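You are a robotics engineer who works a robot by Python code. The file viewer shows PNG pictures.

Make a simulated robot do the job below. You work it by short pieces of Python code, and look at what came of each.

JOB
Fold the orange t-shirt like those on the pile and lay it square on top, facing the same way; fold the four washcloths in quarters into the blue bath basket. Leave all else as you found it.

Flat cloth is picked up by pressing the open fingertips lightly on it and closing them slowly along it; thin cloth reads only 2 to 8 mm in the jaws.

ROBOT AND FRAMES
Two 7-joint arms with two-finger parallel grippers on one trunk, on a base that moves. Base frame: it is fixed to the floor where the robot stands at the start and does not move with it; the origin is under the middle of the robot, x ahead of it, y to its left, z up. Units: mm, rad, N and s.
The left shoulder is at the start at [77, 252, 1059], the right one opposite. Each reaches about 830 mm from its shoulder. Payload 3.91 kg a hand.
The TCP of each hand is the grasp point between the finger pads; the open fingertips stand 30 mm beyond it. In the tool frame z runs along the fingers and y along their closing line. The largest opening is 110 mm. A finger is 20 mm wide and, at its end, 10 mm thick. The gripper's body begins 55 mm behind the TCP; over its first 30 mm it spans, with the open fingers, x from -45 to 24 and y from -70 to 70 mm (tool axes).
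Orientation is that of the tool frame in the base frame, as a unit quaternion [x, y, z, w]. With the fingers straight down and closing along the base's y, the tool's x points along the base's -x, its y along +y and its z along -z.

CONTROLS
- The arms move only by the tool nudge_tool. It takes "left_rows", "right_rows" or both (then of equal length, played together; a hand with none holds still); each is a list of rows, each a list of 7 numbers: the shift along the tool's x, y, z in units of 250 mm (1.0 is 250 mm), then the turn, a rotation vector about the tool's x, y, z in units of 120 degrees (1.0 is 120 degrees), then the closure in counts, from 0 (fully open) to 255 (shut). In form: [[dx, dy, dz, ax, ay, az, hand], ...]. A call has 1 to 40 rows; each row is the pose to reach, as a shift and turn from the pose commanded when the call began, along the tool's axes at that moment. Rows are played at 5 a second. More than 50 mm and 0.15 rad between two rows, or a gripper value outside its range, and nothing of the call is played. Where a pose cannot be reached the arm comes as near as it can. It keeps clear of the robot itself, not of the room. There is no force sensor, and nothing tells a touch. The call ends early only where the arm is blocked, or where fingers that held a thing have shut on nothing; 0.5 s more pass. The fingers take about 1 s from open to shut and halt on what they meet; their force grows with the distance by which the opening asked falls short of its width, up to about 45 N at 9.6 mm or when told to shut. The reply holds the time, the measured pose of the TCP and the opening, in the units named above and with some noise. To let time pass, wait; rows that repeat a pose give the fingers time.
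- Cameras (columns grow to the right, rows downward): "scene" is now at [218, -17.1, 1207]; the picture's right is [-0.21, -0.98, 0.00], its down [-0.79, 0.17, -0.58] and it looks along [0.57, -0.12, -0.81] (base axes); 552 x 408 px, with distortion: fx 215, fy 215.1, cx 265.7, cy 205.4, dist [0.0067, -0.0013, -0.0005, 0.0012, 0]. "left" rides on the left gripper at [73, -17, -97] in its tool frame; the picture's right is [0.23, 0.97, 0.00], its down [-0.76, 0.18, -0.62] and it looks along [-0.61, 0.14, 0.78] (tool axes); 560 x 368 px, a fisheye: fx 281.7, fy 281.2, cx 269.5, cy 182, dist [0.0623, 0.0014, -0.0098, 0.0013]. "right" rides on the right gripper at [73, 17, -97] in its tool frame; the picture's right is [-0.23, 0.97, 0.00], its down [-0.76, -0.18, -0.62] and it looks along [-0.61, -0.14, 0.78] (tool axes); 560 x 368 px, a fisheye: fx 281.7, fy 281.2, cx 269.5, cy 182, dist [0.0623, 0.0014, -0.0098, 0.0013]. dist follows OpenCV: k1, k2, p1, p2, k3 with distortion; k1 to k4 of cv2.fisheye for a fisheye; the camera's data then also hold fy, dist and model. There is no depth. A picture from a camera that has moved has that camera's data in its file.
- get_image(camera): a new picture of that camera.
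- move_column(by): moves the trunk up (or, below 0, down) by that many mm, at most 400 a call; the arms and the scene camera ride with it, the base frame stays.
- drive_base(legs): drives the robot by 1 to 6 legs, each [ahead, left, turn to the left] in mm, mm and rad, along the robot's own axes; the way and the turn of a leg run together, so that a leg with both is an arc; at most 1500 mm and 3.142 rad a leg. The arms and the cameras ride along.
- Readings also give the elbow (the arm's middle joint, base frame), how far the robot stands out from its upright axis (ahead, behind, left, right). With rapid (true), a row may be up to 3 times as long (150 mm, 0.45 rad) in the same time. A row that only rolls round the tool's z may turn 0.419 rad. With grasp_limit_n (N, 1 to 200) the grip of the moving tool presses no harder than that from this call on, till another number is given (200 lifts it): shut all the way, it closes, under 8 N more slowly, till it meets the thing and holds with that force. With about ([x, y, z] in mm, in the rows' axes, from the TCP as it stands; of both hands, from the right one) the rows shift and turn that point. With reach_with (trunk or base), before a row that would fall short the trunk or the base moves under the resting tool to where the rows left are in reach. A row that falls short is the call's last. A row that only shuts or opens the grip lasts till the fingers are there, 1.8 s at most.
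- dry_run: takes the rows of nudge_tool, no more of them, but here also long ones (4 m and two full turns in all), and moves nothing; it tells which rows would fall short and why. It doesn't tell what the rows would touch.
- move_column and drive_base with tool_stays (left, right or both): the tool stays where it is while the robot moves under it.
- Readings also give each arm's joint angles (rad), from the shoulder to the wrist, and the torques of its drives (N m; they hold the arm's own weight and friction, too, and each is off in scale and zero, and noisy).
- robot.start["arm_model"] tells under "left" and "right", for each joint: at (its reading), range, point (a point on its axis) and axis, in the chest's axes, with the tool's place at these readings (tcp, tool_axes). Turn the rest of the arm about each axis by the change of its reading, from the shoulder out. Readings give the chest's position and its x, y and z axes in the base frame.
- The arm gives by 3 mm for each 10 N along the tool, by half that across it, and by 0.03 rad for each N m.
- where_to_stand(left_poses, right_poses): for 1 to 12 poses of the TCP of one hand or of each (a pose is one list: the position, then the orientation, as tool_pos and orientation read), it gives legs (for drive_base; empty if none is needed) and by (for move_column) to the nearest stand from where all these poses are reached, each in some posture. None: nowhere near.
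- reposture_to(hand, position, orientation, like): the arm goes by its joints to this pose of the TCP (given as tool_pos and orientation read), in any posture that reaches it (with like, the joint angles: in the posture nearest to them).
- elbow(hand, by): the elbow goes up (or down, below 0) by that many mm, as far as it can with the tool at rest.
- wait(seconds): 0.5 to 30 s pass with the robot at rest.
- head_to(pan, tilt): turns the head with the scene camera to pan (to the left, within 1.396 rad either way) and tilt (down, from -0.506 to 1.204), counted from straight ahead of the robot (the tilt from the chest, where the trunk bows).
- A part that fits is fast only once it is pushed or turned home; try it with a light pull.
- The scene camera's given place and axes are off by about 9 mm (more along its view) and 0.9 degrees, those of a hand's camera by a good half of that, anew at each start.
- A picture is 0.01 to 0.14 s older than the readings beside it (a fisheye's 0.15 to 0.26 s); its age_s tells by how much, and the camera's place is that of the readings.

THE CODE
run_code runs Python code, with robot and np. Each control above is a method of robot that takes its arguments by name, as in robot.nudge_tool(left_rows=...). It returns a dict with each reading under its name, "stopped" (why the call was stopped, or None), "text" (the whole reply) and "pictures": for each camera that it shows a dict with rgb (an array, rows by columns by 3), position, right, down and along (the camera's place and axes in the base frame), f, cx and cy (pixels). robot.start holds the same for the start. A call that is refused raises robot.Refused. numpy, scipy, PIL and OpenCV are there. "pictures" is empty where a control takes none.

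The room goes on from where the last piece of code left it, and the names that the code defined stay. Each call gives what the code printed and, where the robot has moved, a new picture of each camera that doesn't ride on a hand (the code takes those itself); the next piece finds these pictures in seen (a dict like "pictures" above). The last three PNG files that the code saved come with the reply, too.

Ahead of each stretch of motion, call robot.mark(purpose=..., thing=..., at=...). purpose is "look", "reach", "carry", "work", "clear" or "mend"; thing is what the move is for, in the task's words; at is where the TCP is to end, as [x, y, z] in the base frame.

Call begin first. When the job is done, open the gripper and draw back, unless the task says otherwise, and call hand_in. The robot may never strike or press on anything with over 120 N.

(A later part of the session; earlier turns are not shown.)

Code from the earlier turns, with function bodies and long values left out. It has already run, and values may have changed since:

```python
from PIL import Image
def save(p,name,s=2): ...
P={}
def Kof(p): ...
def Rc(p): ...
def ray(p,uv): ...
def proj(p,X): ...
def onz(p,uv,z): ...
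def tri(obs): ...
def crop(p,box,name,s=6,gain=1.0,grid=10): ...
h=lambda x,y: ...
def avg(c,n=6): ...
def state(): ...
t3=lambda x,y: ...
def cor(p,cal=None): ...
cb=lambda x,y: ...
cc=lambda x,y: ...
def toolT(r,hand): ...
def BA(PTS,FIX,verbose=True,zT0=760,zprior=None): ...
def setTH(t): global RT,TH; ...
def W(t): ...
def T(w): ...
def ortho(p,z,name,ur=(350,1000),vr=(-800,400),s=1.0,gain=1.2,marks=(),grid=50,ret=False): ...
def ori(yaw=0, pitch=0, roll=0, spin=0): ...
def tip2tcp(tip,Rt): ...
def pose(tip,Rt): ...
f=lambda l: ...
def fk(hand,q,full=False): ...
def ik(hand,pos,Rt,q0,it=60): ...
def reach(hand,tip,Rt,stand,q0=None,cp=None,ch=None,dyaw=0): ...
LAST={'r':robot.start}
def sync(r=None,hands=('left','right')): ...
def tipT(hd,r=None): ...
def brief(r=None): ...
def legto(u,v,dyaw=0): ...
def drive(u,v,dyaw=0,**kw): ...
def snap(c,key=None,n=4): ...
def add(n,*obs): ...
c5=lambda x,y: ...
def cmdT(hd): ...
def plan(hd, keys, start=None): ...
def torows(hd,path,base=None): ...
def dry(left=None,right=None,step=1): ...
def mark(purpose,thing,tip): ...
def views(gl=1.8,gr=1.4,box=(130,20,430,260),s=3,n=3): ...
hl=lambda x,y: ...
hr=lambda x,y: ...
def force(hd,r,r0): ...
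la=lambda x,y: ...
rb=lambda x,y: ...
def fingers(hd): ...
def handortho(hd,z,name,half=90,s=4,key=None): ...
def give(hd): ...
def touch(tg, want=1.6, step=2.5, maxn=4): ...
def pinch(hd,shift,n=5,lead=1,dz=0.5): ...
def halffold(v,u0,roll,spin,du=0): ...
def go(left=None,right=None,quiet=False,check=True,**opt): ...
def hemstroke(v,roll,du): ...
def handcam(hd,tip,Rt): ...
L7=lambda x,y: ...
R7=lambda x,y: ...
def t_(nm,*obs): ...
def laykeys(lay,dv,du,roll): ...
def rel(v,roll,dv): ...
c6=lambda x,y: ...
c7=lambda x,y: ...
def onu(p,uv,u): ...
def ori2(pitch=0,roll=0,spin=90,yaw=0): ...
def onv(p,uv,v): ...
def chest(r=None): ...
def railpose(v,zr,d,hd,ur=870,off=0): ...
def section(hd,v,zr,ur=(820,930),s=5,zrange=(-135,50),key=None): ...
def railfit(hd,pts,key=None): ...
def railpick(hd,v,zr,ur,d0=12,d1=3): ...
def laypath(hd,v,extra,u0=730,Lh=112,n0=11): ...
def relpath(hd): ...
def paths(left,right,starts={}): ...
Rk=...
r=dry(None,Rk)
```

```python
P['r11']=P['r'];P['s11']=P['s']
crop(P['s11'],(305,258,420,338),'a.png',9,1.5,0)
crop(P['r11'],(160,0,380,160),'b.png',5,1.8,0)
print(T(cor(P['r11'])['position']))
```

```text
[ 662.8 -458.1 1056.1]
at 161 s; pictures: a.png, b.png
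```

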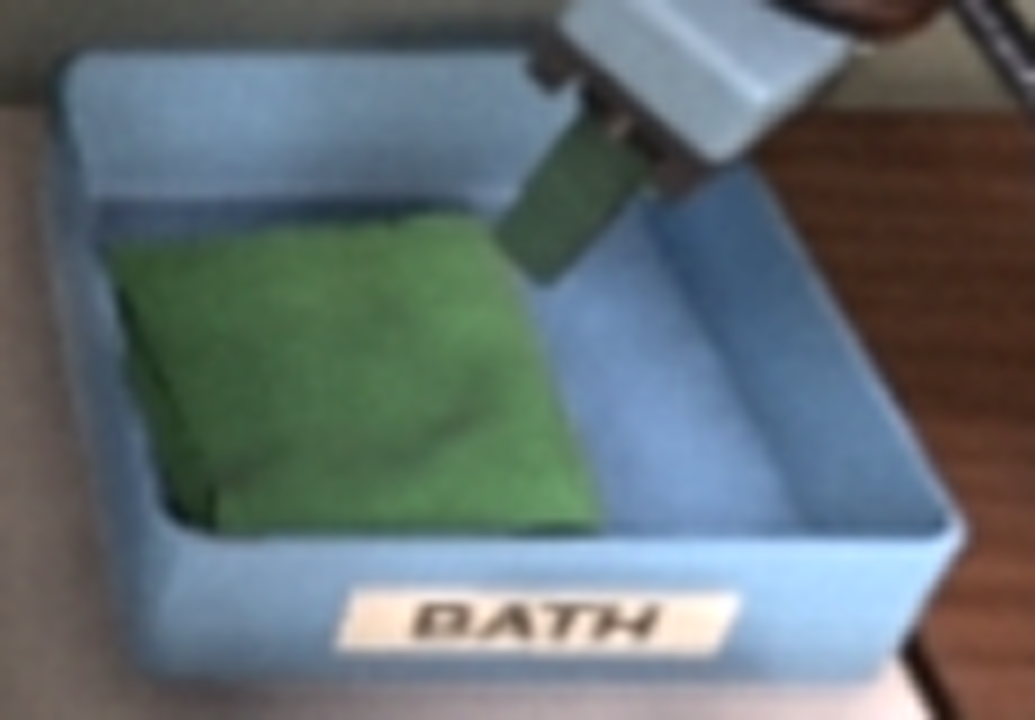

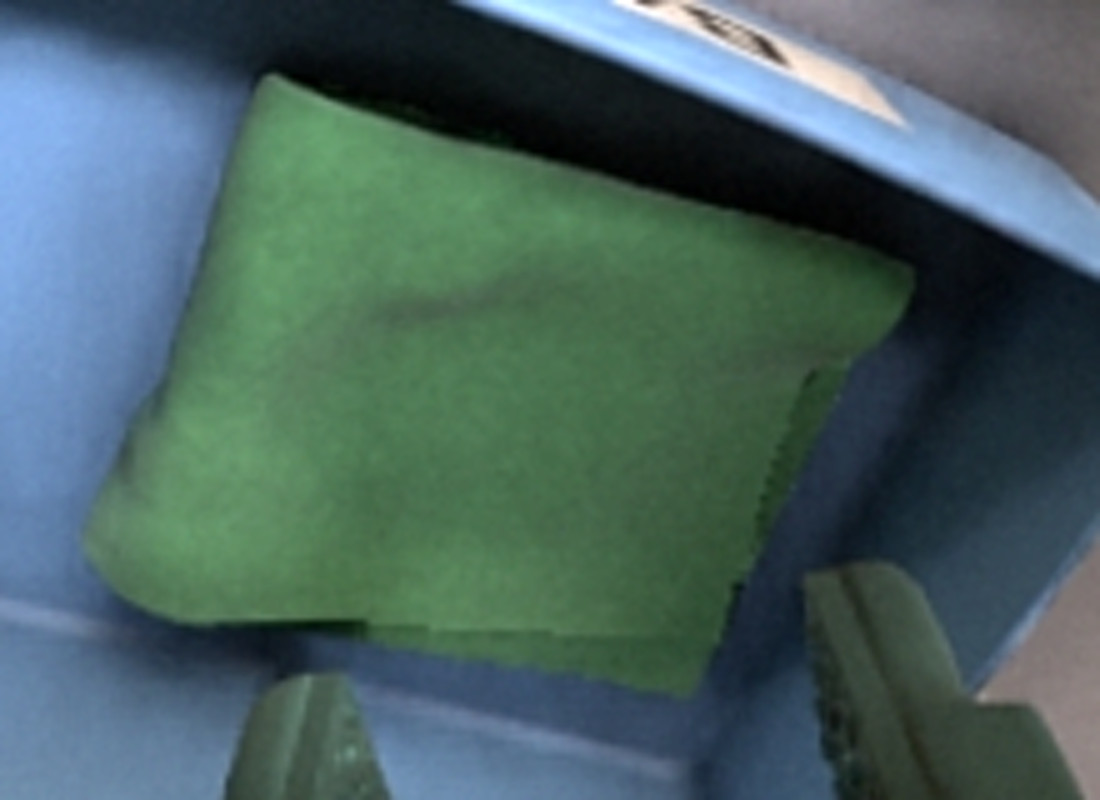

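```python
sa=lambda x,y:(305+x/9-.44,258+y/9-.44); rb=lambda x,y:(160+x/5-.4,y/5-.4)
t_('far-left',('s11',sa(105,245)),('r11',rb(697,697)))
t_('near-right',('s11',sa(605,522)),('r11',rb(272,73)))
t_('crease',('s11',sa(450,420)),('r11',rb(430,308)))
t_('far-right',('s11',sa(455,213)),('r11',rb(150,615)))
t_('step',('s11',sa(215,490)),('r11',rb(815,368)))
t_('basket floor FL',('s11',sa(88,200)),('r11',rb(692,770)))
t_('basket NR',('s11',sa(965,530)),('s6',h(994,354)))
```

```text
far-left [ 860.2 -311.8  784.4] 0.5
near-right [ 743.2 -457.6  793.8] 0.6
crease [ 776.  -415.3  800.2] 0.6
far-right [ 870.7 -449.7  793.7] 0.7
step [ 763.3 -331.5  782.7] 2.1
basket floor FL [ 875.3 -306.7  793.7] 0.2
basket NR [ 710.9 -539.5  848.2] 0.5
at 161 s; pictures: none, as the robot has not moved
```

```python
for u in [890,896]:
    print(u,onu(P['s11'],sa(200,203),u),onu(P['r11'],rb(500,705),u),onu(P['s3'],c5(300,195),u))
```

```text
890 [ 890.  -357.1  773.5] [ 890.  -353.8  770.7] [ 890.  -431.5  778.1]
896 [ 896.  -359.4  766.1] [ 896.  -351.   763.2] [ 896.  -437.2  773.1]
at 161 s; pictures: none, as the robot has not moved
```

```python
def railapproach(vc,zr,ur,via):
    out=[]
    for hd,dv in [('left',92),('right',-92)]:
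        t,Rt=railpose(vc+dv,zr,-36,hd,ur); t2,_=railpose(vc+dv,zr,-62,hd,ur,-8)
        out.append(via[hd]+[(4,t2,Rt,None),(3,t,None,48)])
    return out
via={'left':[(8,(750,-30,1130),ori2(27,-8),46)],'right':[(8,(760,-275,1130),ori2(24,8,spin=80),46)]}
Lk,Rk=railapproach(-155,1122,866,via)
r=dry(Lk,Rk)
def railmeasure(vL,vR,zr):
    views(box=(0,0,560,280),s=1.7)
    Image.fromarray(np.hstack([section('left',vL,zr,ur=(810,920)),section('right',vR,zr,ur=(810,920))])).save('a.png')
if 'every row' in r['text']:
    mark('reach','yellow washcloth',(866,-155,1118))
    go(Lk,Rk); sync(); railmeasure(-31,-281,1122)
```

```text
left 16 rows, max step [32.22, 0.018]
right 16 rows, max step [33.869, 0.132]
every row is in reach
t 164.4 stopped None base [ 216.9 -157.4] 0.007 chest [ 223.4 -154.8 1243.6]
  left tip [ 848.4  -63.  1153.2] z-ax [0.49, -0.13, -0.86] w 47.2 meas-cmd [ 0.5 -0.2  0.1] q [1.86, 0.4, -1.35, 1.41, -1.91, 1.42, -0.61] tau [21.0, 0.1, 7.9, 1.6, -0.4, -0.6, 0.0]
  right tip [ 847.9 -248.5 1153.2] z-ax [0.5, 0.14, -0.86] w 46.8 meas-cmd [-0.2 -1.4 -0. ] q [1.68, 0.38, -1.08, 1.44, 1.04, -1.58, -0.68] tau [21.3, -0.2, 6.9, 1.3, -0.4, 0.6, 0.1]
at 164 s; pictures: scene, hands.png, scene2.png, a.png
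```

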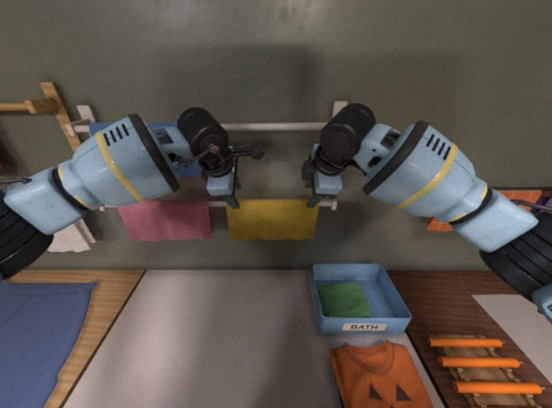

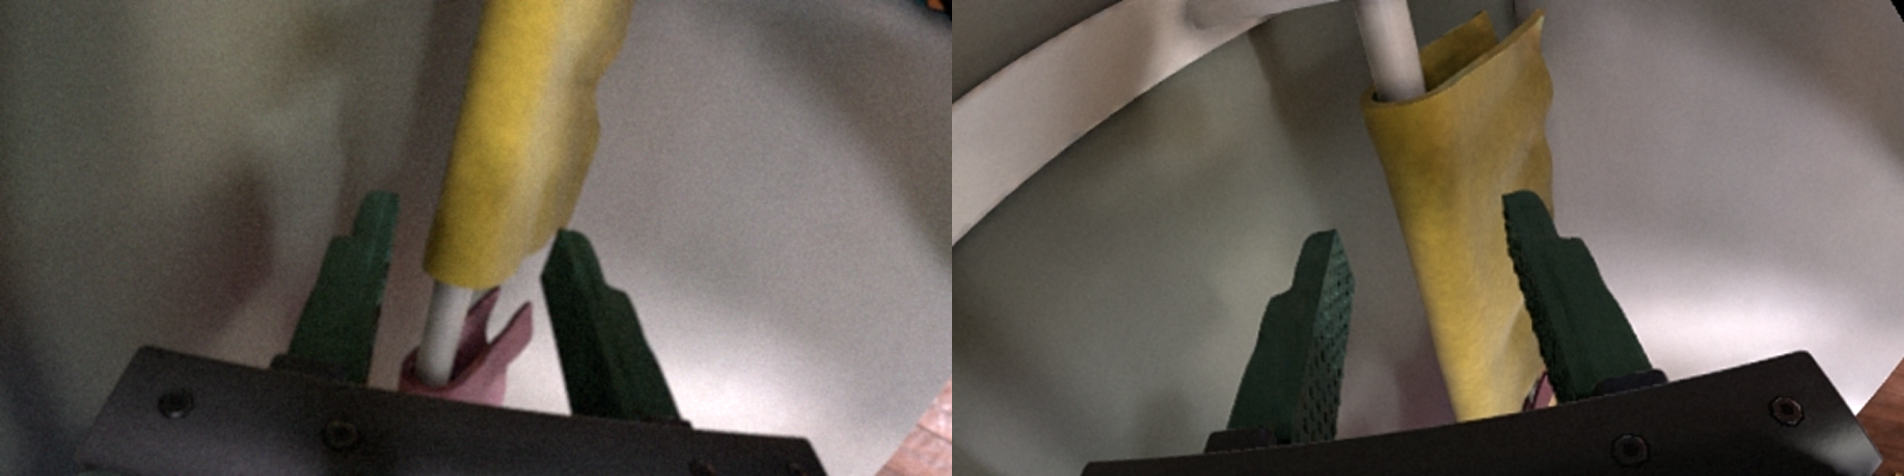

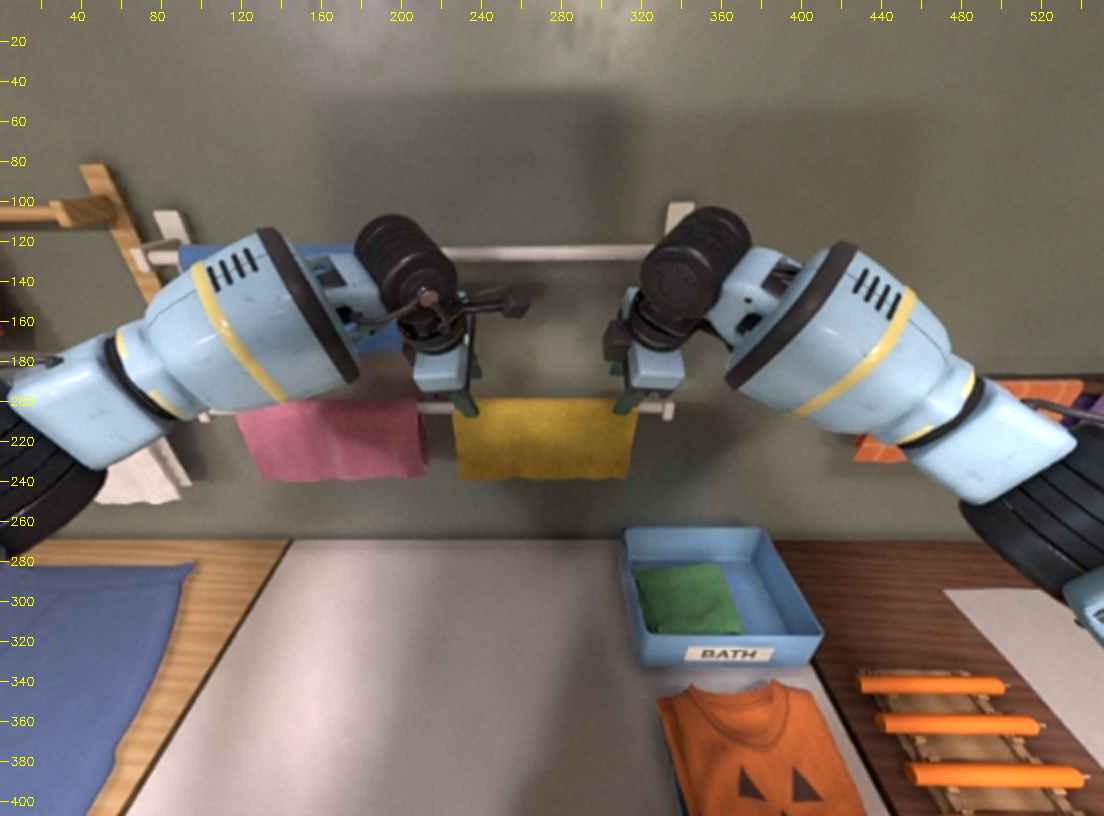

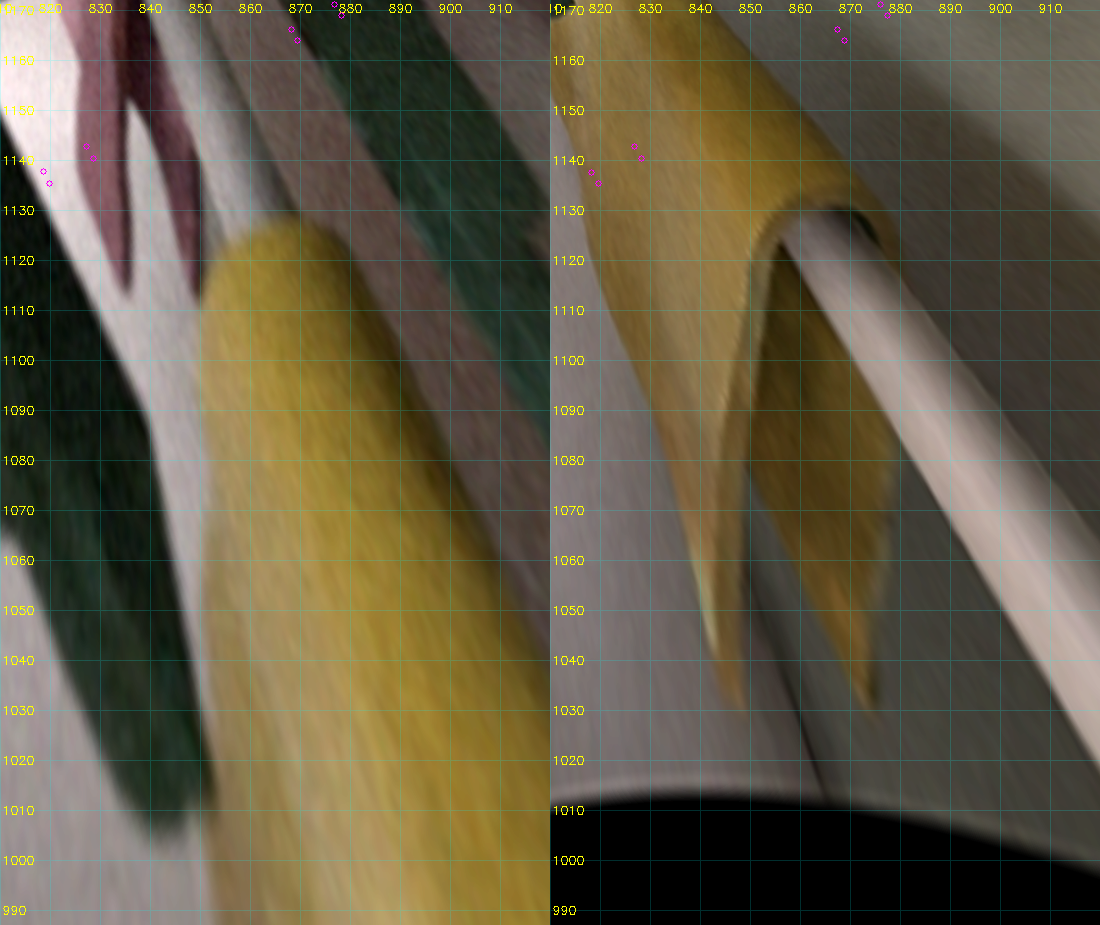

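```python
def railu(hd,pts,zr):
    off=0 if hd=='left' else 952
    o,a=railfit(hd,[((x-off)/1.7-.2,y/1.7-.2) for x,y in pts]); m=np.radians(a.mean()); u=o[0]+(o[2]-zr)*np.tan(m)
    print(hd,a,round(u,1),'dia',round(np.radians(abs(a[:2].mean()-a[2:].mean()))*(o[2]-zr)/np.cos(m),1)); return u
uL=railu('left',[(435,288),(417,362),(472,292),(449,372)],1122)
uR=railu('right',[(1353,2),(1379,95),(1408,2),(1425,90)],1122)
def railpick(hd,v,zr,ur,d0=13,d1=6):
    rp=lambda d,o:railpose(v,zr,d,hd,ur,o)[0]; Rt=railpose(v,zr,0,hd,ur)[1]
    return [(2,rp(-12,-6),Rt,50),(2,rp(d0,-7),None,None),(1,rp(d0,-14.5),None,None),(2,rp(d1,-14.5),None,None),
            (1,rp(d1,-9.5),None,50),(1,rp(d1,-4.5),None,40),(1,rp(d1,0),None,30),(1,None,None,18),(1,None,None,0),(1,None,None,0)],[(2,rp(-1,0),None,0),(6,rp(-14,0),None,0),(1,None,None,0),(2,rp(-32,0),None,0)]
La,Lb=railpick('left',-63,1122,uL); Ra,Rb=railpick('right',-248,1122,uR)
r=dry(La+Lb,Ra+Rb)
if 'every row' in r['text']:
    go(La,Ra,grasp_limit_n=20)
    if 17<LAST['r']['left_width']<25 and 17<LAST['r']['right_width']<25:
        mark('carry','yellow washcloth to the table',(600,-115,775))
        go(Lb,Rb)
    views(box=(100,0,460,260),s=2.5,n=2)
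```

```text
left [24.3 24.4 19.3 19.4] 864.2 dia 14.8
right [37.1 37.2 31.2 31.6] 865.5 dia 14.8
left 24 rows, max step [15.129, 0.004]
right 24 rows, max step [15.375, 0.002]
every row is in reach
t 168.2 stopped None base [ 216.9 -157.4] 0.007 chest [ 222.7 -154.5 1243.6]
  left tip [ 867.4  -62.7 1117.1] z-ax [0.5, -0.14, -0.85] w 21.0 meas-cmd [-0.   0.4  0.2] q [1.79, 0.39, -1.37, 1.35, -1.95, 1.34, -0.64] tau [21.7, 0.2, 8.3, 1.9, -0.2, -0.5, -0.0]
  right tip [ 867.5 -247.2 1116.8] z-ax [0.49, 0.14, -0.86] w 21.0 meas-cmd [-0.9  0.7  0.1] q [1.63, 0.35, -1.1, 1.36, 1.01, -1.5, -0.72] tau [23.2, -0.2, 7.3, 0.9, -0.7, 1.0, 0.1]
t 170.9 stopped None base [ 216.9 -157.4] 0.007 chest [ 223.  -154.4 1243.5]
  left tip [ 847.6  -63.3 1149. ] z-ax [0.5, -0.14, -0.85] w 9.9 meas-cmd [-0.8 -0.3 -0.8] q [1.84, 0.41, -1.35, 1.43, -1.92, 1.41, -0.6] tau [21.7, 0.5, 8.1, 1.4, -0.3, -0.4, 0.0]
  right tip [ 848.5 -247.5 1149.9] z-ax [0.49, 0.15, -0.86] w 5.3 meas-cmd [-1.   0.3  0.2] q [1.67, 0.37, -1.07, 1.44, 1.04, -1.58, -0.68] tau [21.6, 0.3, 7.2, 1.1, -0.3, 0.5, 0.1]
at 172 s; pictures: scene, hands.png, scene2.png
```

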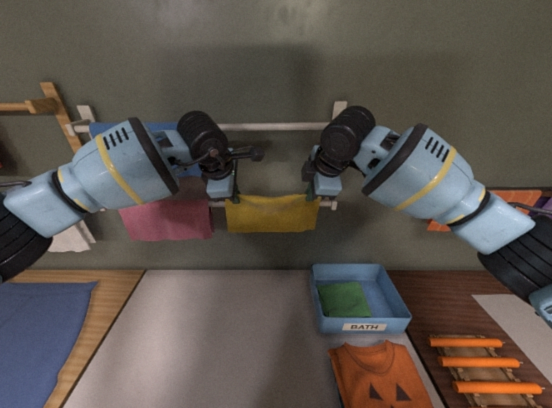

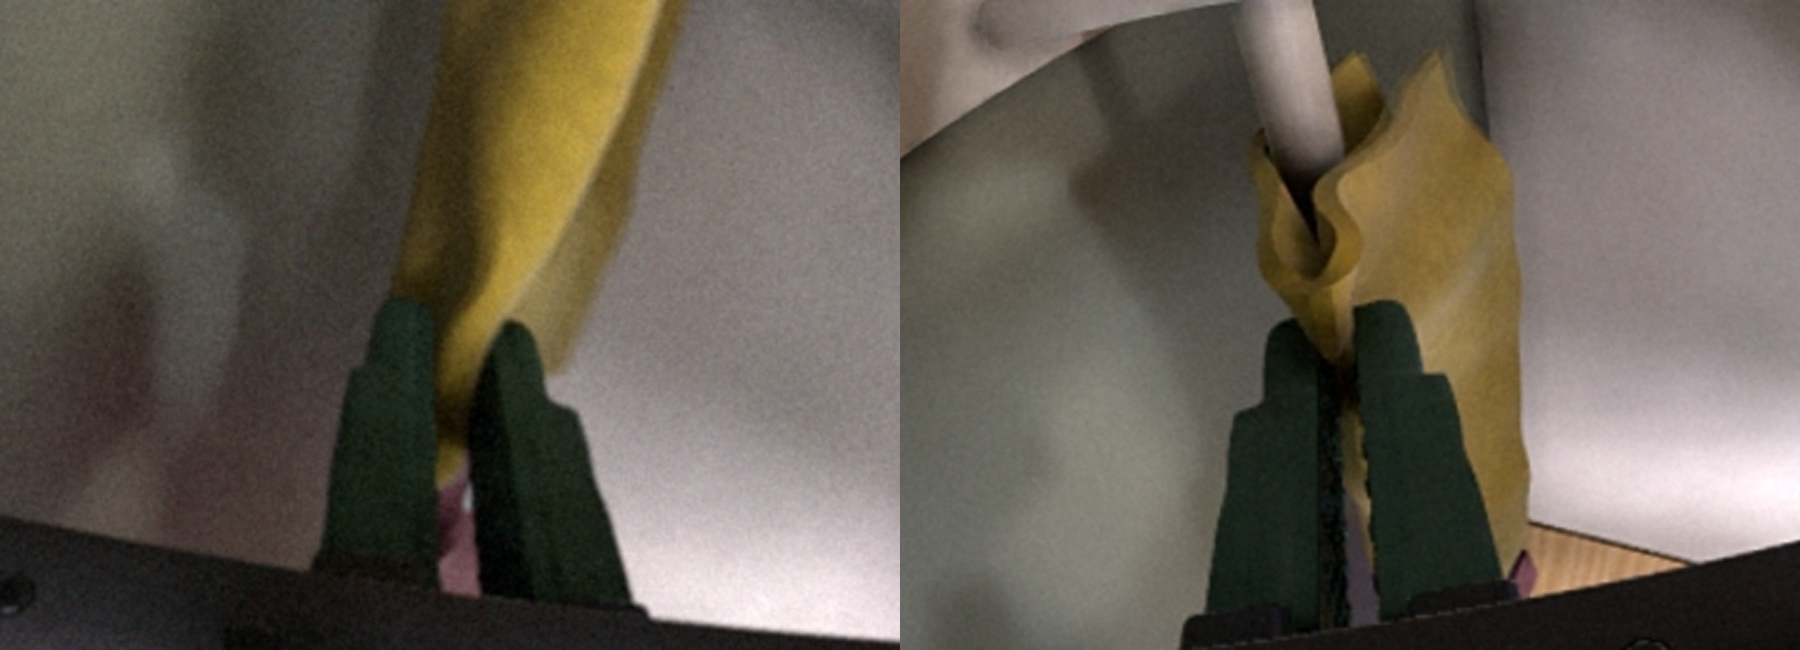

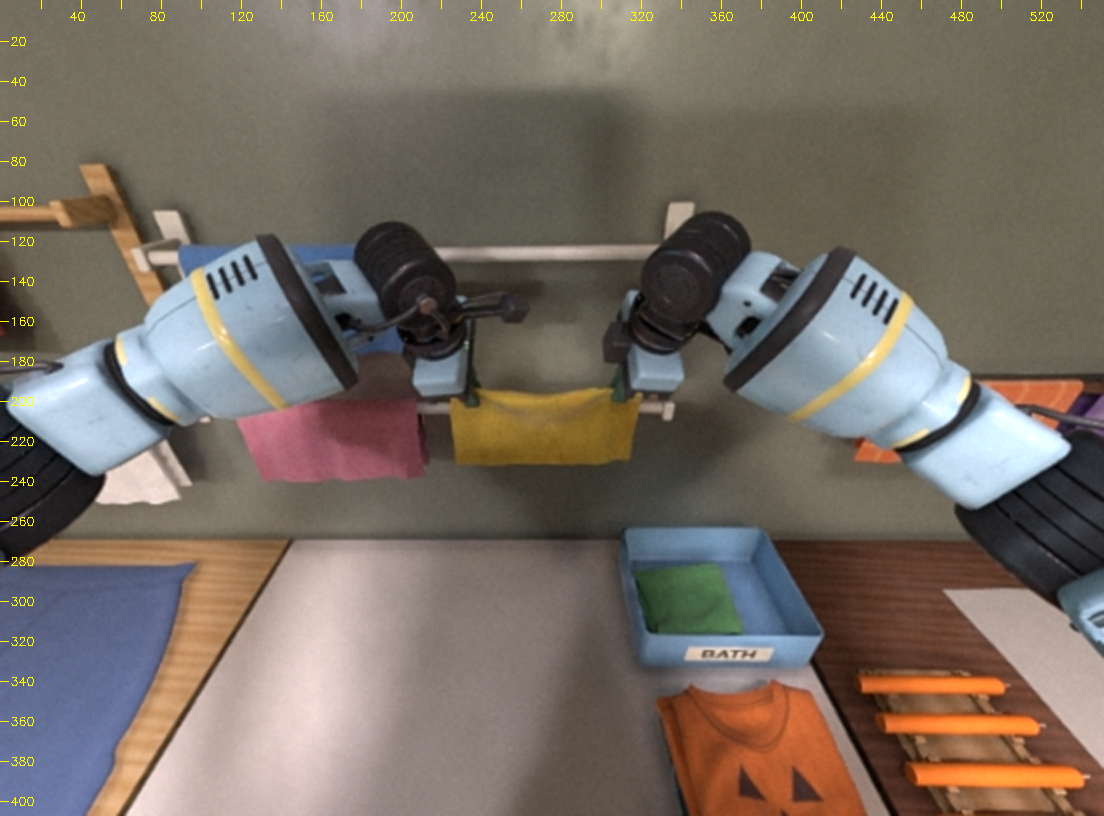

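```python
Lk=[(4,(800,-58,1178),None,None),(3,(745,-48,1150),None,None)]+laypath('left',-22,0,Lh=108,n0=5)
Rk=[(4,(801,-243,1178),None,None),(3,(746,-233,1150),None,None)]+laypath('right',-207,0,Lh=108,n0=5)
r=dry(Lk,Rk)
if 'every row' in r['text']:
    go(Lk,Rk); views(box=(0,0,560,280),s=1.6,n=2); ortho(P['s'],770,'a.png',ur=(520,820),vr=(-310,60),s=2.8,gain=1.6)
```

```text
left 22 rows, max step [40.685, 0.029]
right 22 rows, max step [40.679, 0.029]
every row is in reach
t 178.1 stopped None base [ 216.9 -157.4] 0.007 chest [ 223.8 -154.6 1243.2]
  left tip [617.1 -22.5 774.1] z-ax [0.46, -0.14, -0.87] w 9.8 meas-cmd [ 1.2 -0.5 -0.9] q [1.12, 0.71, -1.7, 2.0, -2.8, 1.13, -0.0] tau [12.5, 2.7, 6.0, 5.5, -0.5, -0.4, 0.0]
  right tip [ 614.9 -205.   776.1] z-ax [0.46, 0.14, -0.87] w 5.3 meas-cmd [-1.1  1.9  1.1] q [0.96, 0.49, -1.52, 1.92, 0.29, -1.31, -0.08] tau [12.8, 0.2, 5.2, 4.1, -0.3, 0.3, 0.0]
at 178 s; pictures: scene, hands.png, scene2.png, a.png
```

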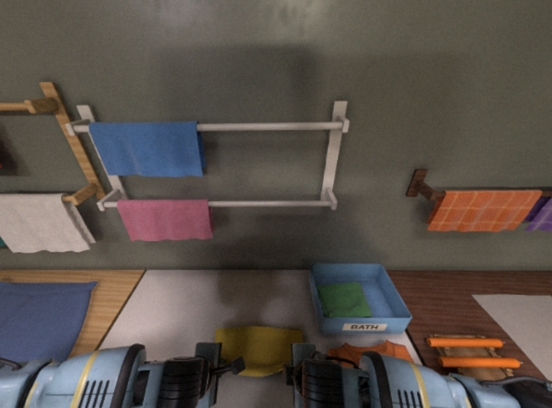

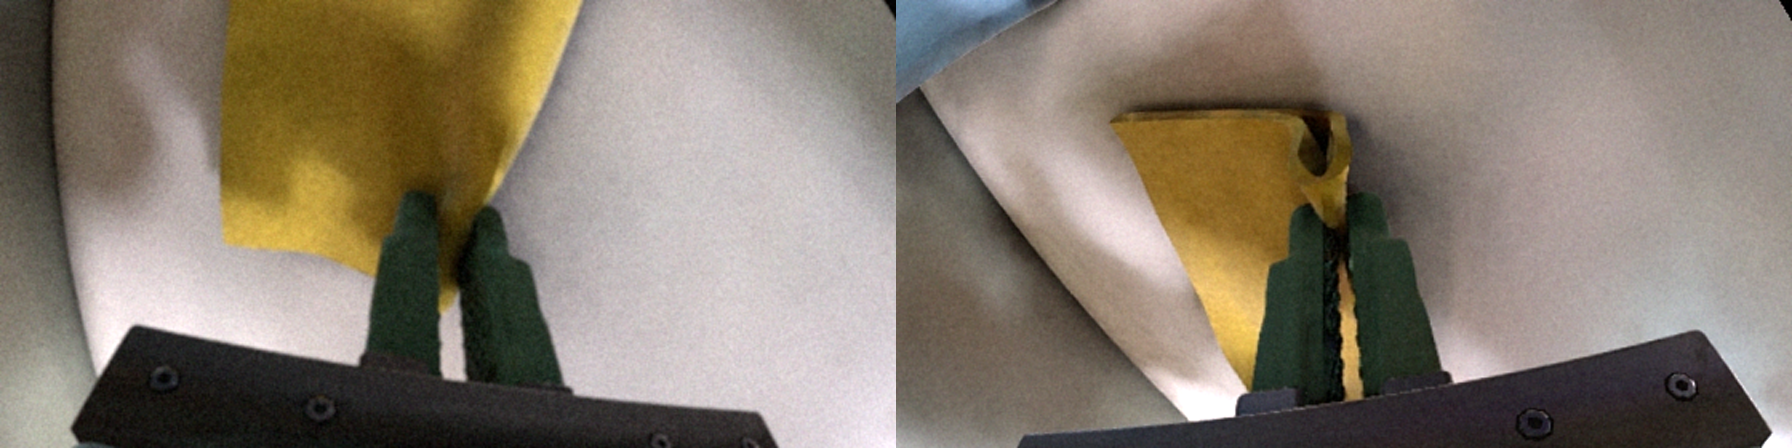

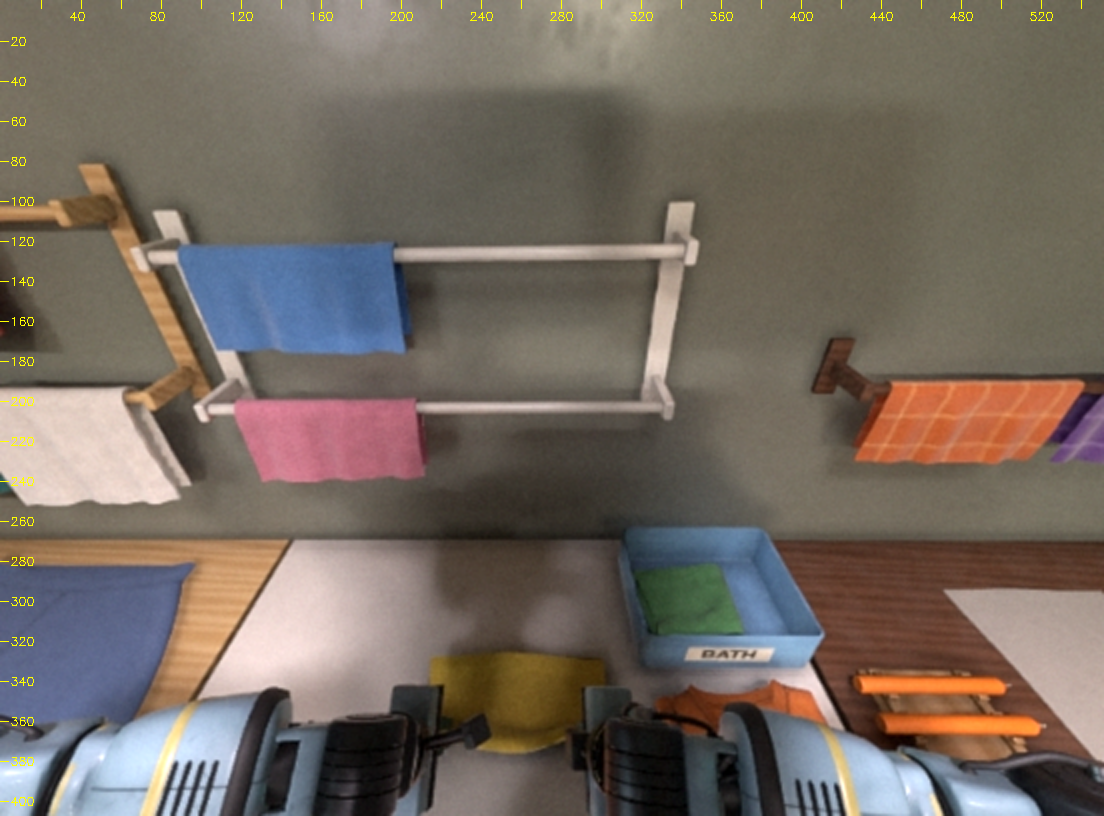

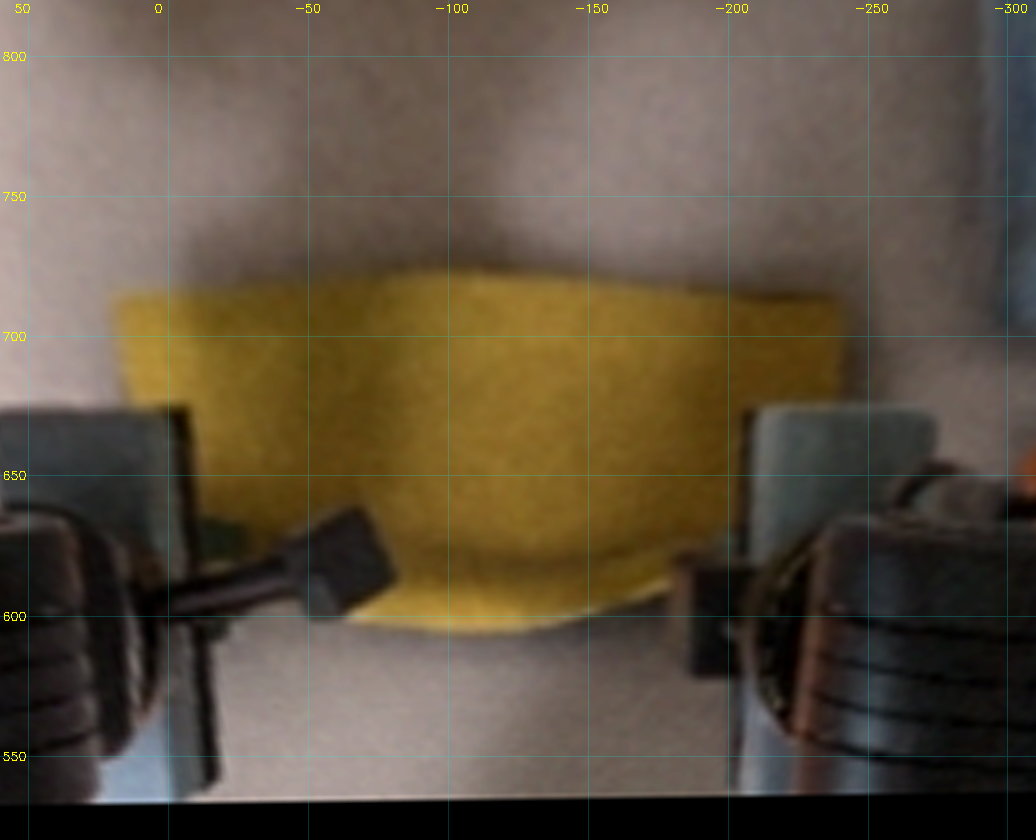

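```python
def to_mid(w=82,vmid=-114,umid=648):
    sync()
    Lk=relpath('left')+[(3,(600,10,850),ori2(18,-8),36),(10,(640,110,1010),ori2(20,-8),46)]
    Rk=relpath('right')+[(3,(595,-195,835),ori2(16,6,spin=78),45),(10,(umid+4,vmid,815),ori(spin=0),w)]
    r=dry(Lk,Rk)
    if 'every row' in r['text']:
        go(Lk,Rk,grasp_limit_n=200); sync(); snap('right','r',3); snap('scene','s',2)
        ortho(P['r'],770,'a.png',ur=(560,780),vr=(-280,50),s=3,gain=1.6,marks=fingers('right'),grid=20); ortho(P['s'],770,'b.png',ur=(520,820),vr=(-310,60),s=2.8,gain=1.6)
mark('clear','yellow washcloth',(650,-114,815))
to_mid()
```

```text
left 20 rows, max step [27.02, 0.043]
right 20 rows, max step [21.387, 0.133]
every row is in reach
t 182.9 stopped None base [ 216.9 -157.4] 0.007 chest [ 223.7 -154.7 1243.3]
  left tip [ 639.7  110.4 1010.1] z-ax [0.35, -0.14, -0.93] w 44.8 meas-cmd [-0.5  0.4 -0. ] q [1.57, 1.18, -1.41, 2.27, -1.91, 1.3, -0.5] tau [11.7, 2.6, 7.5, 2.3, -0.3, -0.5, 0.0]
  right tip [ 652.3 -113.5  815. ] z-ax [-0.0, -0.0, -1.0] w 81.5 meas-cmd [0.4 0.5 0. ] q [0.92, -0.06, -0.97, 1.32, 0.55, -1.78, 0.99] tau [16.8, -4.9, 3.5, 5.5, 0.0, 0.1, 0.1]
at 183 s; pictures: scene, a.png, b.png
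```

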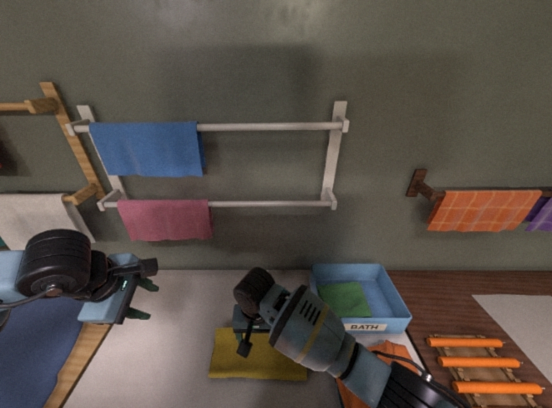

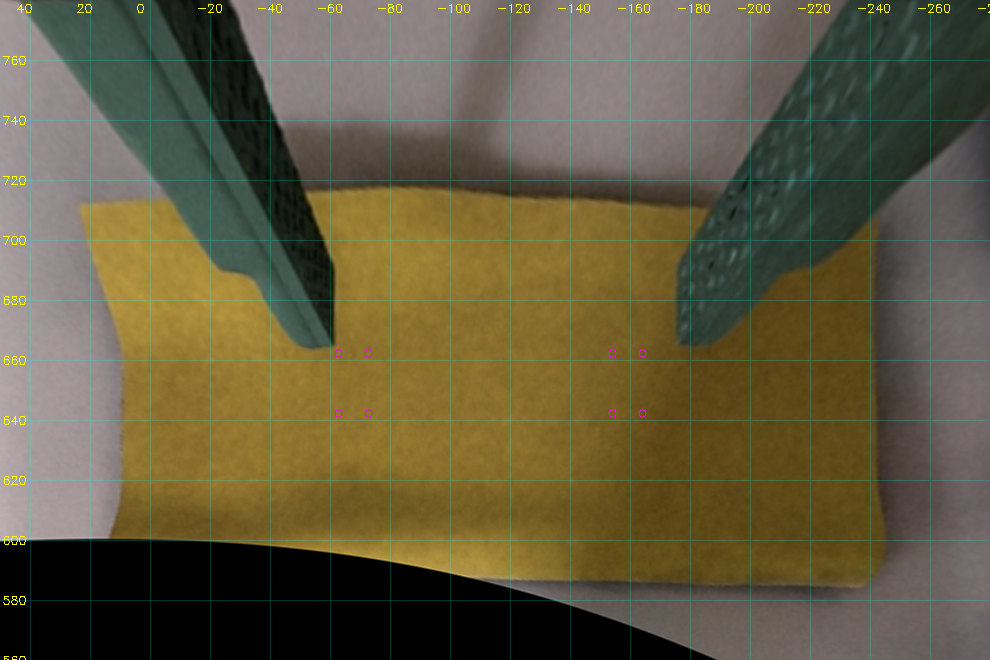

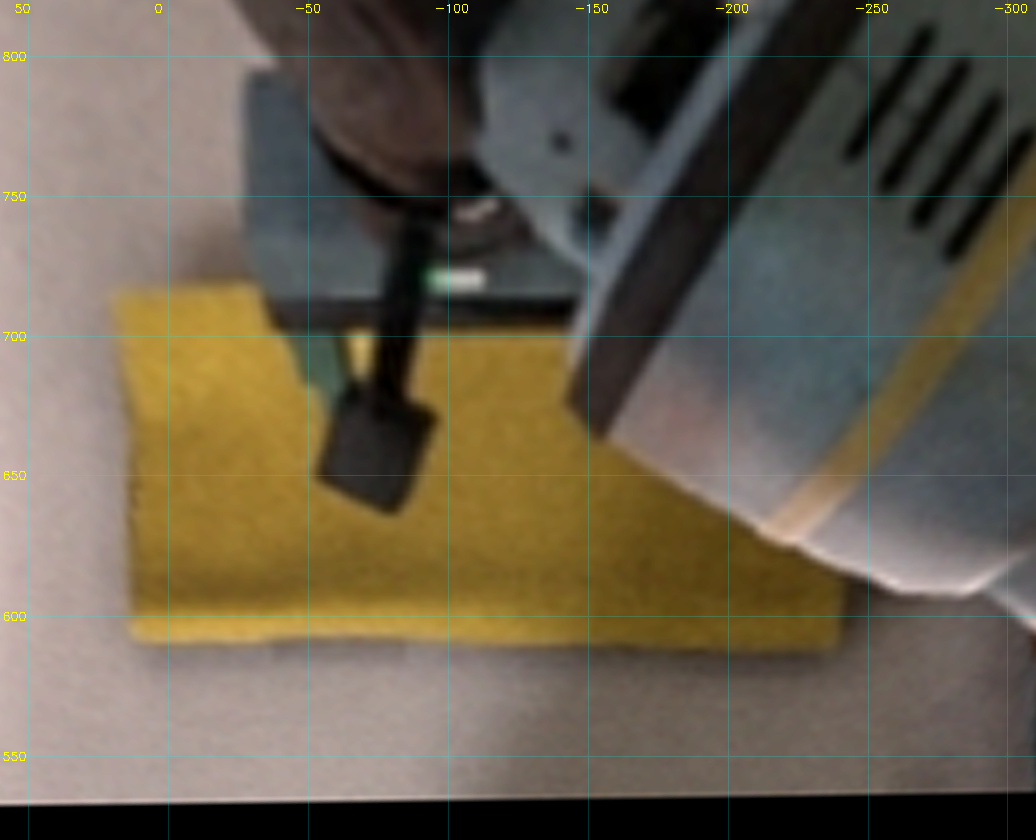

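```python
print(T(LAST['r']['right_elbow']),T(LAST['r']['left_elbow']))
def armpts(hd,q=None,r=None):
    r=r or LAST['r']; q=r[hd+'_joint angles'] if q is None else q
    p,Rq,pts,axs=fk(hd,q,True); ch=np.array(r['chest axes']).T; return T(np.array(r['chest position'])+pts@ch.T)
print(armpts('right'))
cp,ch=chest()
q,_,_=reach('right',(644,-115,765),ori(),(216.9,-157.4),LAST['r']['right_joint angles'],cp,ch); print(armpts('right',q))
```

```text
[ 471.5 -359.9  998.1] [ 388.1  396.1 1211. ]
[[ 244.6 -336.6 1238.9]
 [ 245.2 -406.6 1238.9]
 [ 309.6 -400.  1162.9]
 [ 471.8 -359.8  997.9]
 [ 540.6 -283.8  992.7]
 [ 653.3 -113.  1035.4]
 [ 653.1 -113.   980.4]]
[[ 244.6 -336.6 1238.9]
 [ 245.2 -406.6 1238.9]
 [ 305.5 -399.8 1159.6]
 [ 457.8 -358.6  985.7]
 [ 526.2 -284.2  967.7]
 [ 643.5 -112.1  985.1]
 [ 643.5 -112.1  930.1]]
at 183 s; pictures: none, as the robot has not moved
```

```python
def midpinch(u,v,name):
    mark('work',name+' washcloth: fold in quarters',(u,v,930))
    go(None,[(3,(u,v,778),None,None)],quiet=True)
    touch({'right':(u,v,763.0)},want=1.8,step=2)
    go(None,pinch('right',(0,0,0),n=9,lead=0,dz=0)+[(1,None,None,None),(2,(u,v,790),None,None),(4,(u+22,v-15,885),ori(roll=8),None)])
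    return LAST['r']['right_width']
def tobasket(u,v,z,name,lean=25):
    mark('carry',name+' washcloth into the basket',(u,v,z))
    dv=v+448; dz=z-812
    Rk=[(4,(min(u,730),-205,905),ori(roll=26),None),(3,(min(u,783),-290,897+dz*.3),ori(roll=31),None),(2,(u,-345+dv*.4,888+dz*.6),ori(roll=31),None),(2,(u,-390+dv*.8,868+dz),ori(roll=30),None),(2,(u,-422+dv,840+dz),ori(roll=28),None),(3,(u,v,z),ori(roll=lean),None)]
    r=dry(None,Rk)
    if 'every row' in r['text']:
        go(None,Rk); views(box=(0,0,560,280),s=1.6,n=2); crop(P['r'],(180,0,520,240),'a.png',3,1.6,0)
w=midpinch(644,-115.5,'yellow')
if 7<w<14: tobasket(784,-448,812,'yellow')
else: views(box=(0,0,560,280),s=1.6,n=2)
```

```text
give {'right': np.float64(1.8)} {'right': np.float64(764.8)}
t 190.4 stopped None base [ 216.9 -157.4] 0.007 chest [ 223.5 -154.8 1243.5]
  left tip [ 639.2  110.2 1009.9] z-ax [0.34, -0.14, -0.93] w 44.8 meas-cmd [-0.5 -0.1 -0.2] q [1.6, 1.19, -1.44, 2.27, -1.9, 1.28, -0.5] tau [12.6, 1.7, 7.3, 2.1, -0.2, -0.3, 0.0]
  right tip [ 665.6 -132.   885.1] z-ax [-0.0, 0.14, -0.99] w 8.7 meas-cmd [-0.4 -1.5  0.1] q [0.95, 0.02, -0.84, 1.52, 0.67, -1.87, 0.97] tau [16.8, -4.6, 3.9, 5.2, 0.1, 0.3, 0.2]
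right 16 rows, max step [37.565, 0.105]
every row is in reach
t 194.2 stopped None base [ 216.9 -157.4] 0.007 chest [ 223.5 -154.8 1243.4]
  left tip [ 639.2  110.1 1009.9] z-ax [0.34, -0.14, -0.93] w 44.8 meas-cmd [-0.5 -0.2 -0.2] q [1.6, 1.19, -1.44, 2.27, -1.9, 1.28, -0.5] tau [11.9, 1.9, 7.4, 2.1, -0.2, -0.4, 0.0]
  right tip [ 783.6 -448.6  811.7] z-ax [0.0, 0.43, -0.9] w 8.5 meas-cmd [-0.6 -0.8 -0.4] q [0.98, 0.45, -0.43, 0.92, 1.06, -1.55, 0.04] tau [18.9, 5.0, 3.3, 5.0, 0.2, 0.0, 0.2]
at 195 s; pictures: scene, hands.png, scene2.png, a.png
```

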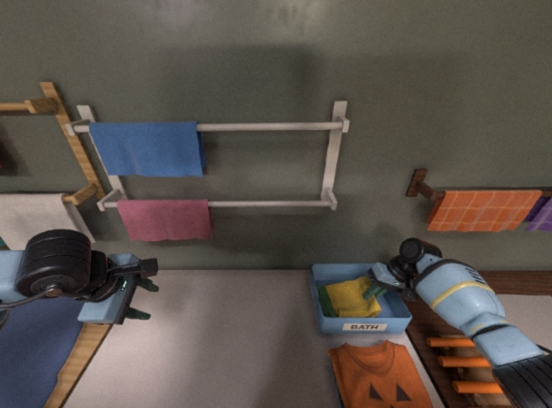

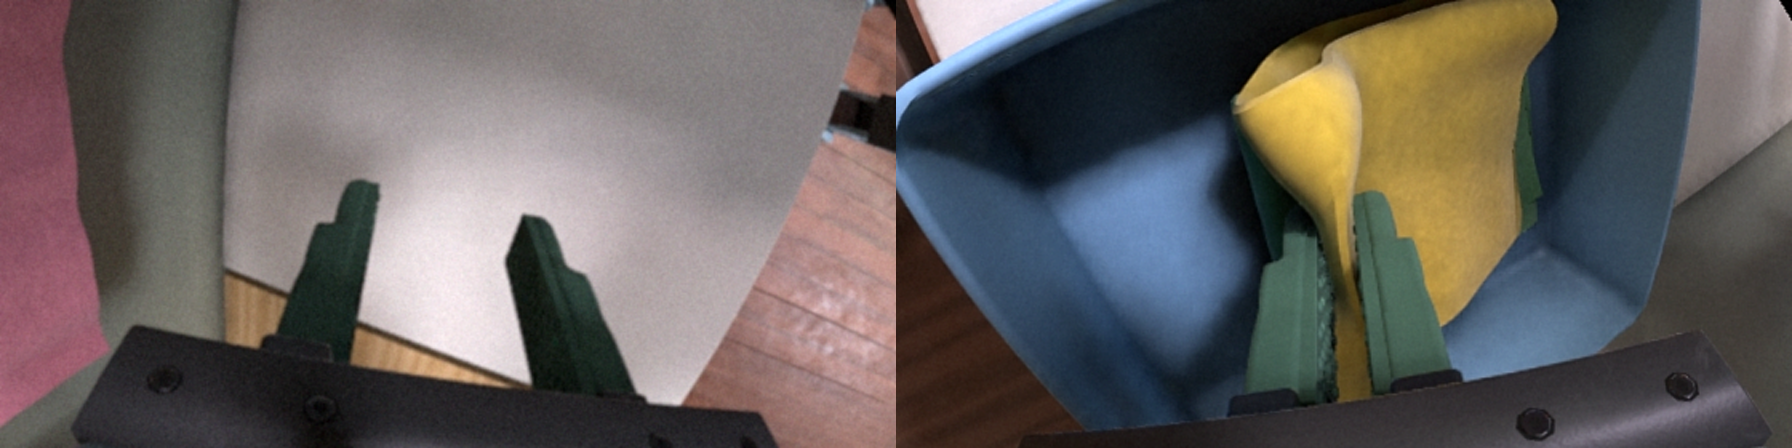

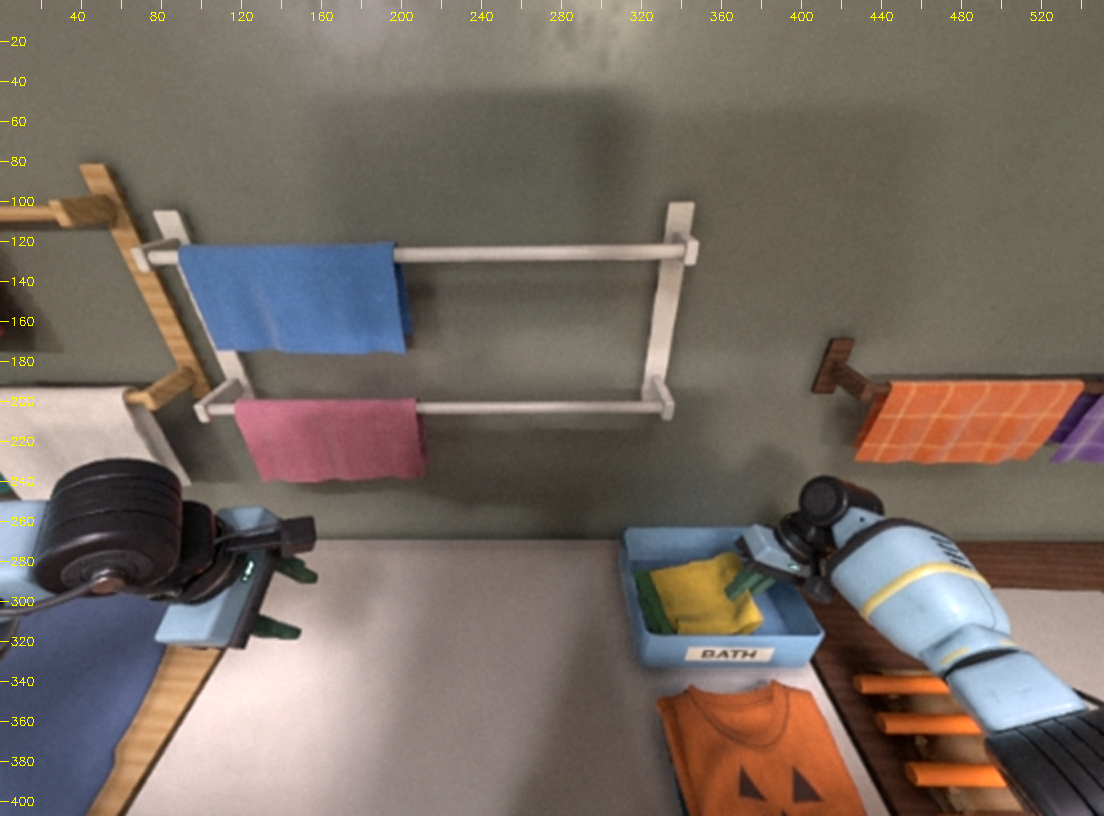

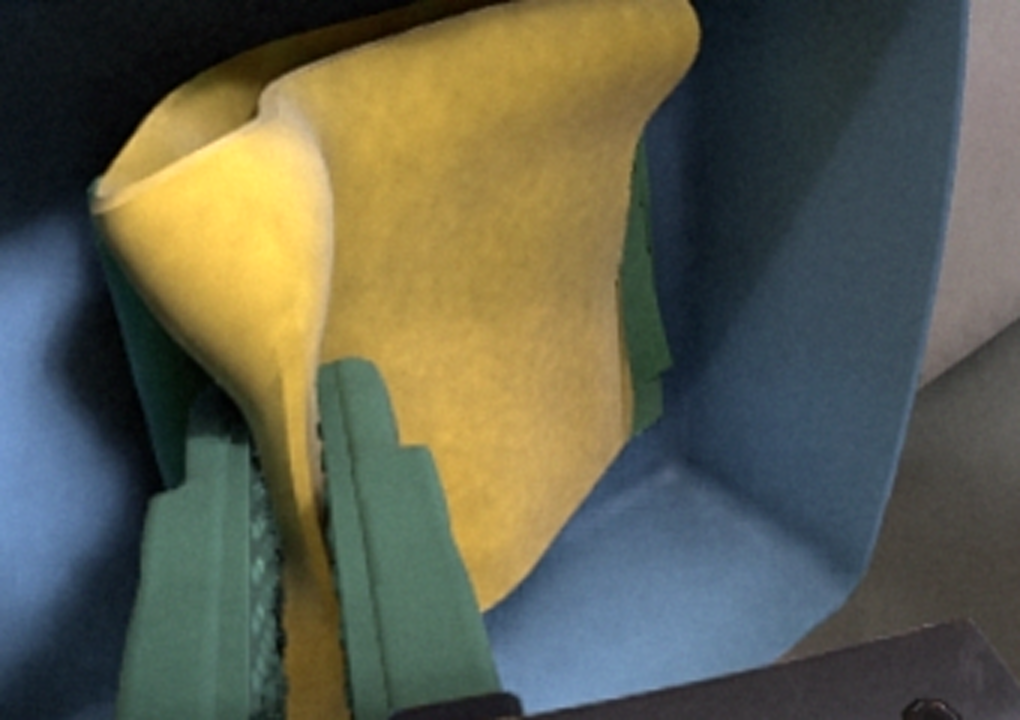

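```python
def release_basket(name,stroke=38,endpose=None):
    t,Rt,w=cmdT('right'); u,v,z=t
    mark('clear',name+' washcloth',(745,-410,950))
    Rk=[(2,(u,v-4,z+4),ori(roll=19),30),(3,(u,v-4-stroke,z+5),ori(roll=10),32),(3,(u-6,v-4-stroke,z+70),ori(roll=8,spin=12),40),(4,(735,-410,965),ori2(8,8,spin=35),46)]
    r=dry(None,Rk)
    if 'every row' in r['text']:
        go(None,Rk); snap('right','r',4); snap('scene','s',4)
        ortho(P['r'],z-5,'a.png',ur=(690,930),vr=(-560,-280),s=3.4,gain=1.5,grid=20); crop(P['s'],(305,258,420,338),'b.png',9,1.3,0); crop(P['r'],(140,0,380,180),'c.png',4,1.5,0)
release_basket('yellow')
```

```text
right 13 rows, max step [36.695, 0.121]
every row is in reach
t 197.6 stopped None base [ 216.9 -157.4] 0.007 chest [ 223.6 -154.8 1243.3]
  left tip [ 639.3  110.1 1010.2] z-ax [0.35, -0.14, -0.93] w 44.8 meas-cmd [-0.5 -0.2  0.1] q [1.6, 1.19, -1.44, 2.27, -1.9, 1.28, -0.5] tau [11.8, 1.4, 7.2, 2.0, -0.3, -0.5, 0.0]
  right tip [ 734.1 -410.9  964.1] z-ax [0.14, 0.14, -0.98] w 46.3 meas-cmd [-1.  -1.  -0.9] q [1.03, 0.67, -0.64, 1.72, 1.04, -1.79, 0.05] tau [17.4, 3.6, 6.0, 3.0, 0.1, 0.3, 0.1]
at 198 s; pictures: scene, a.png, b.png, c.png
```

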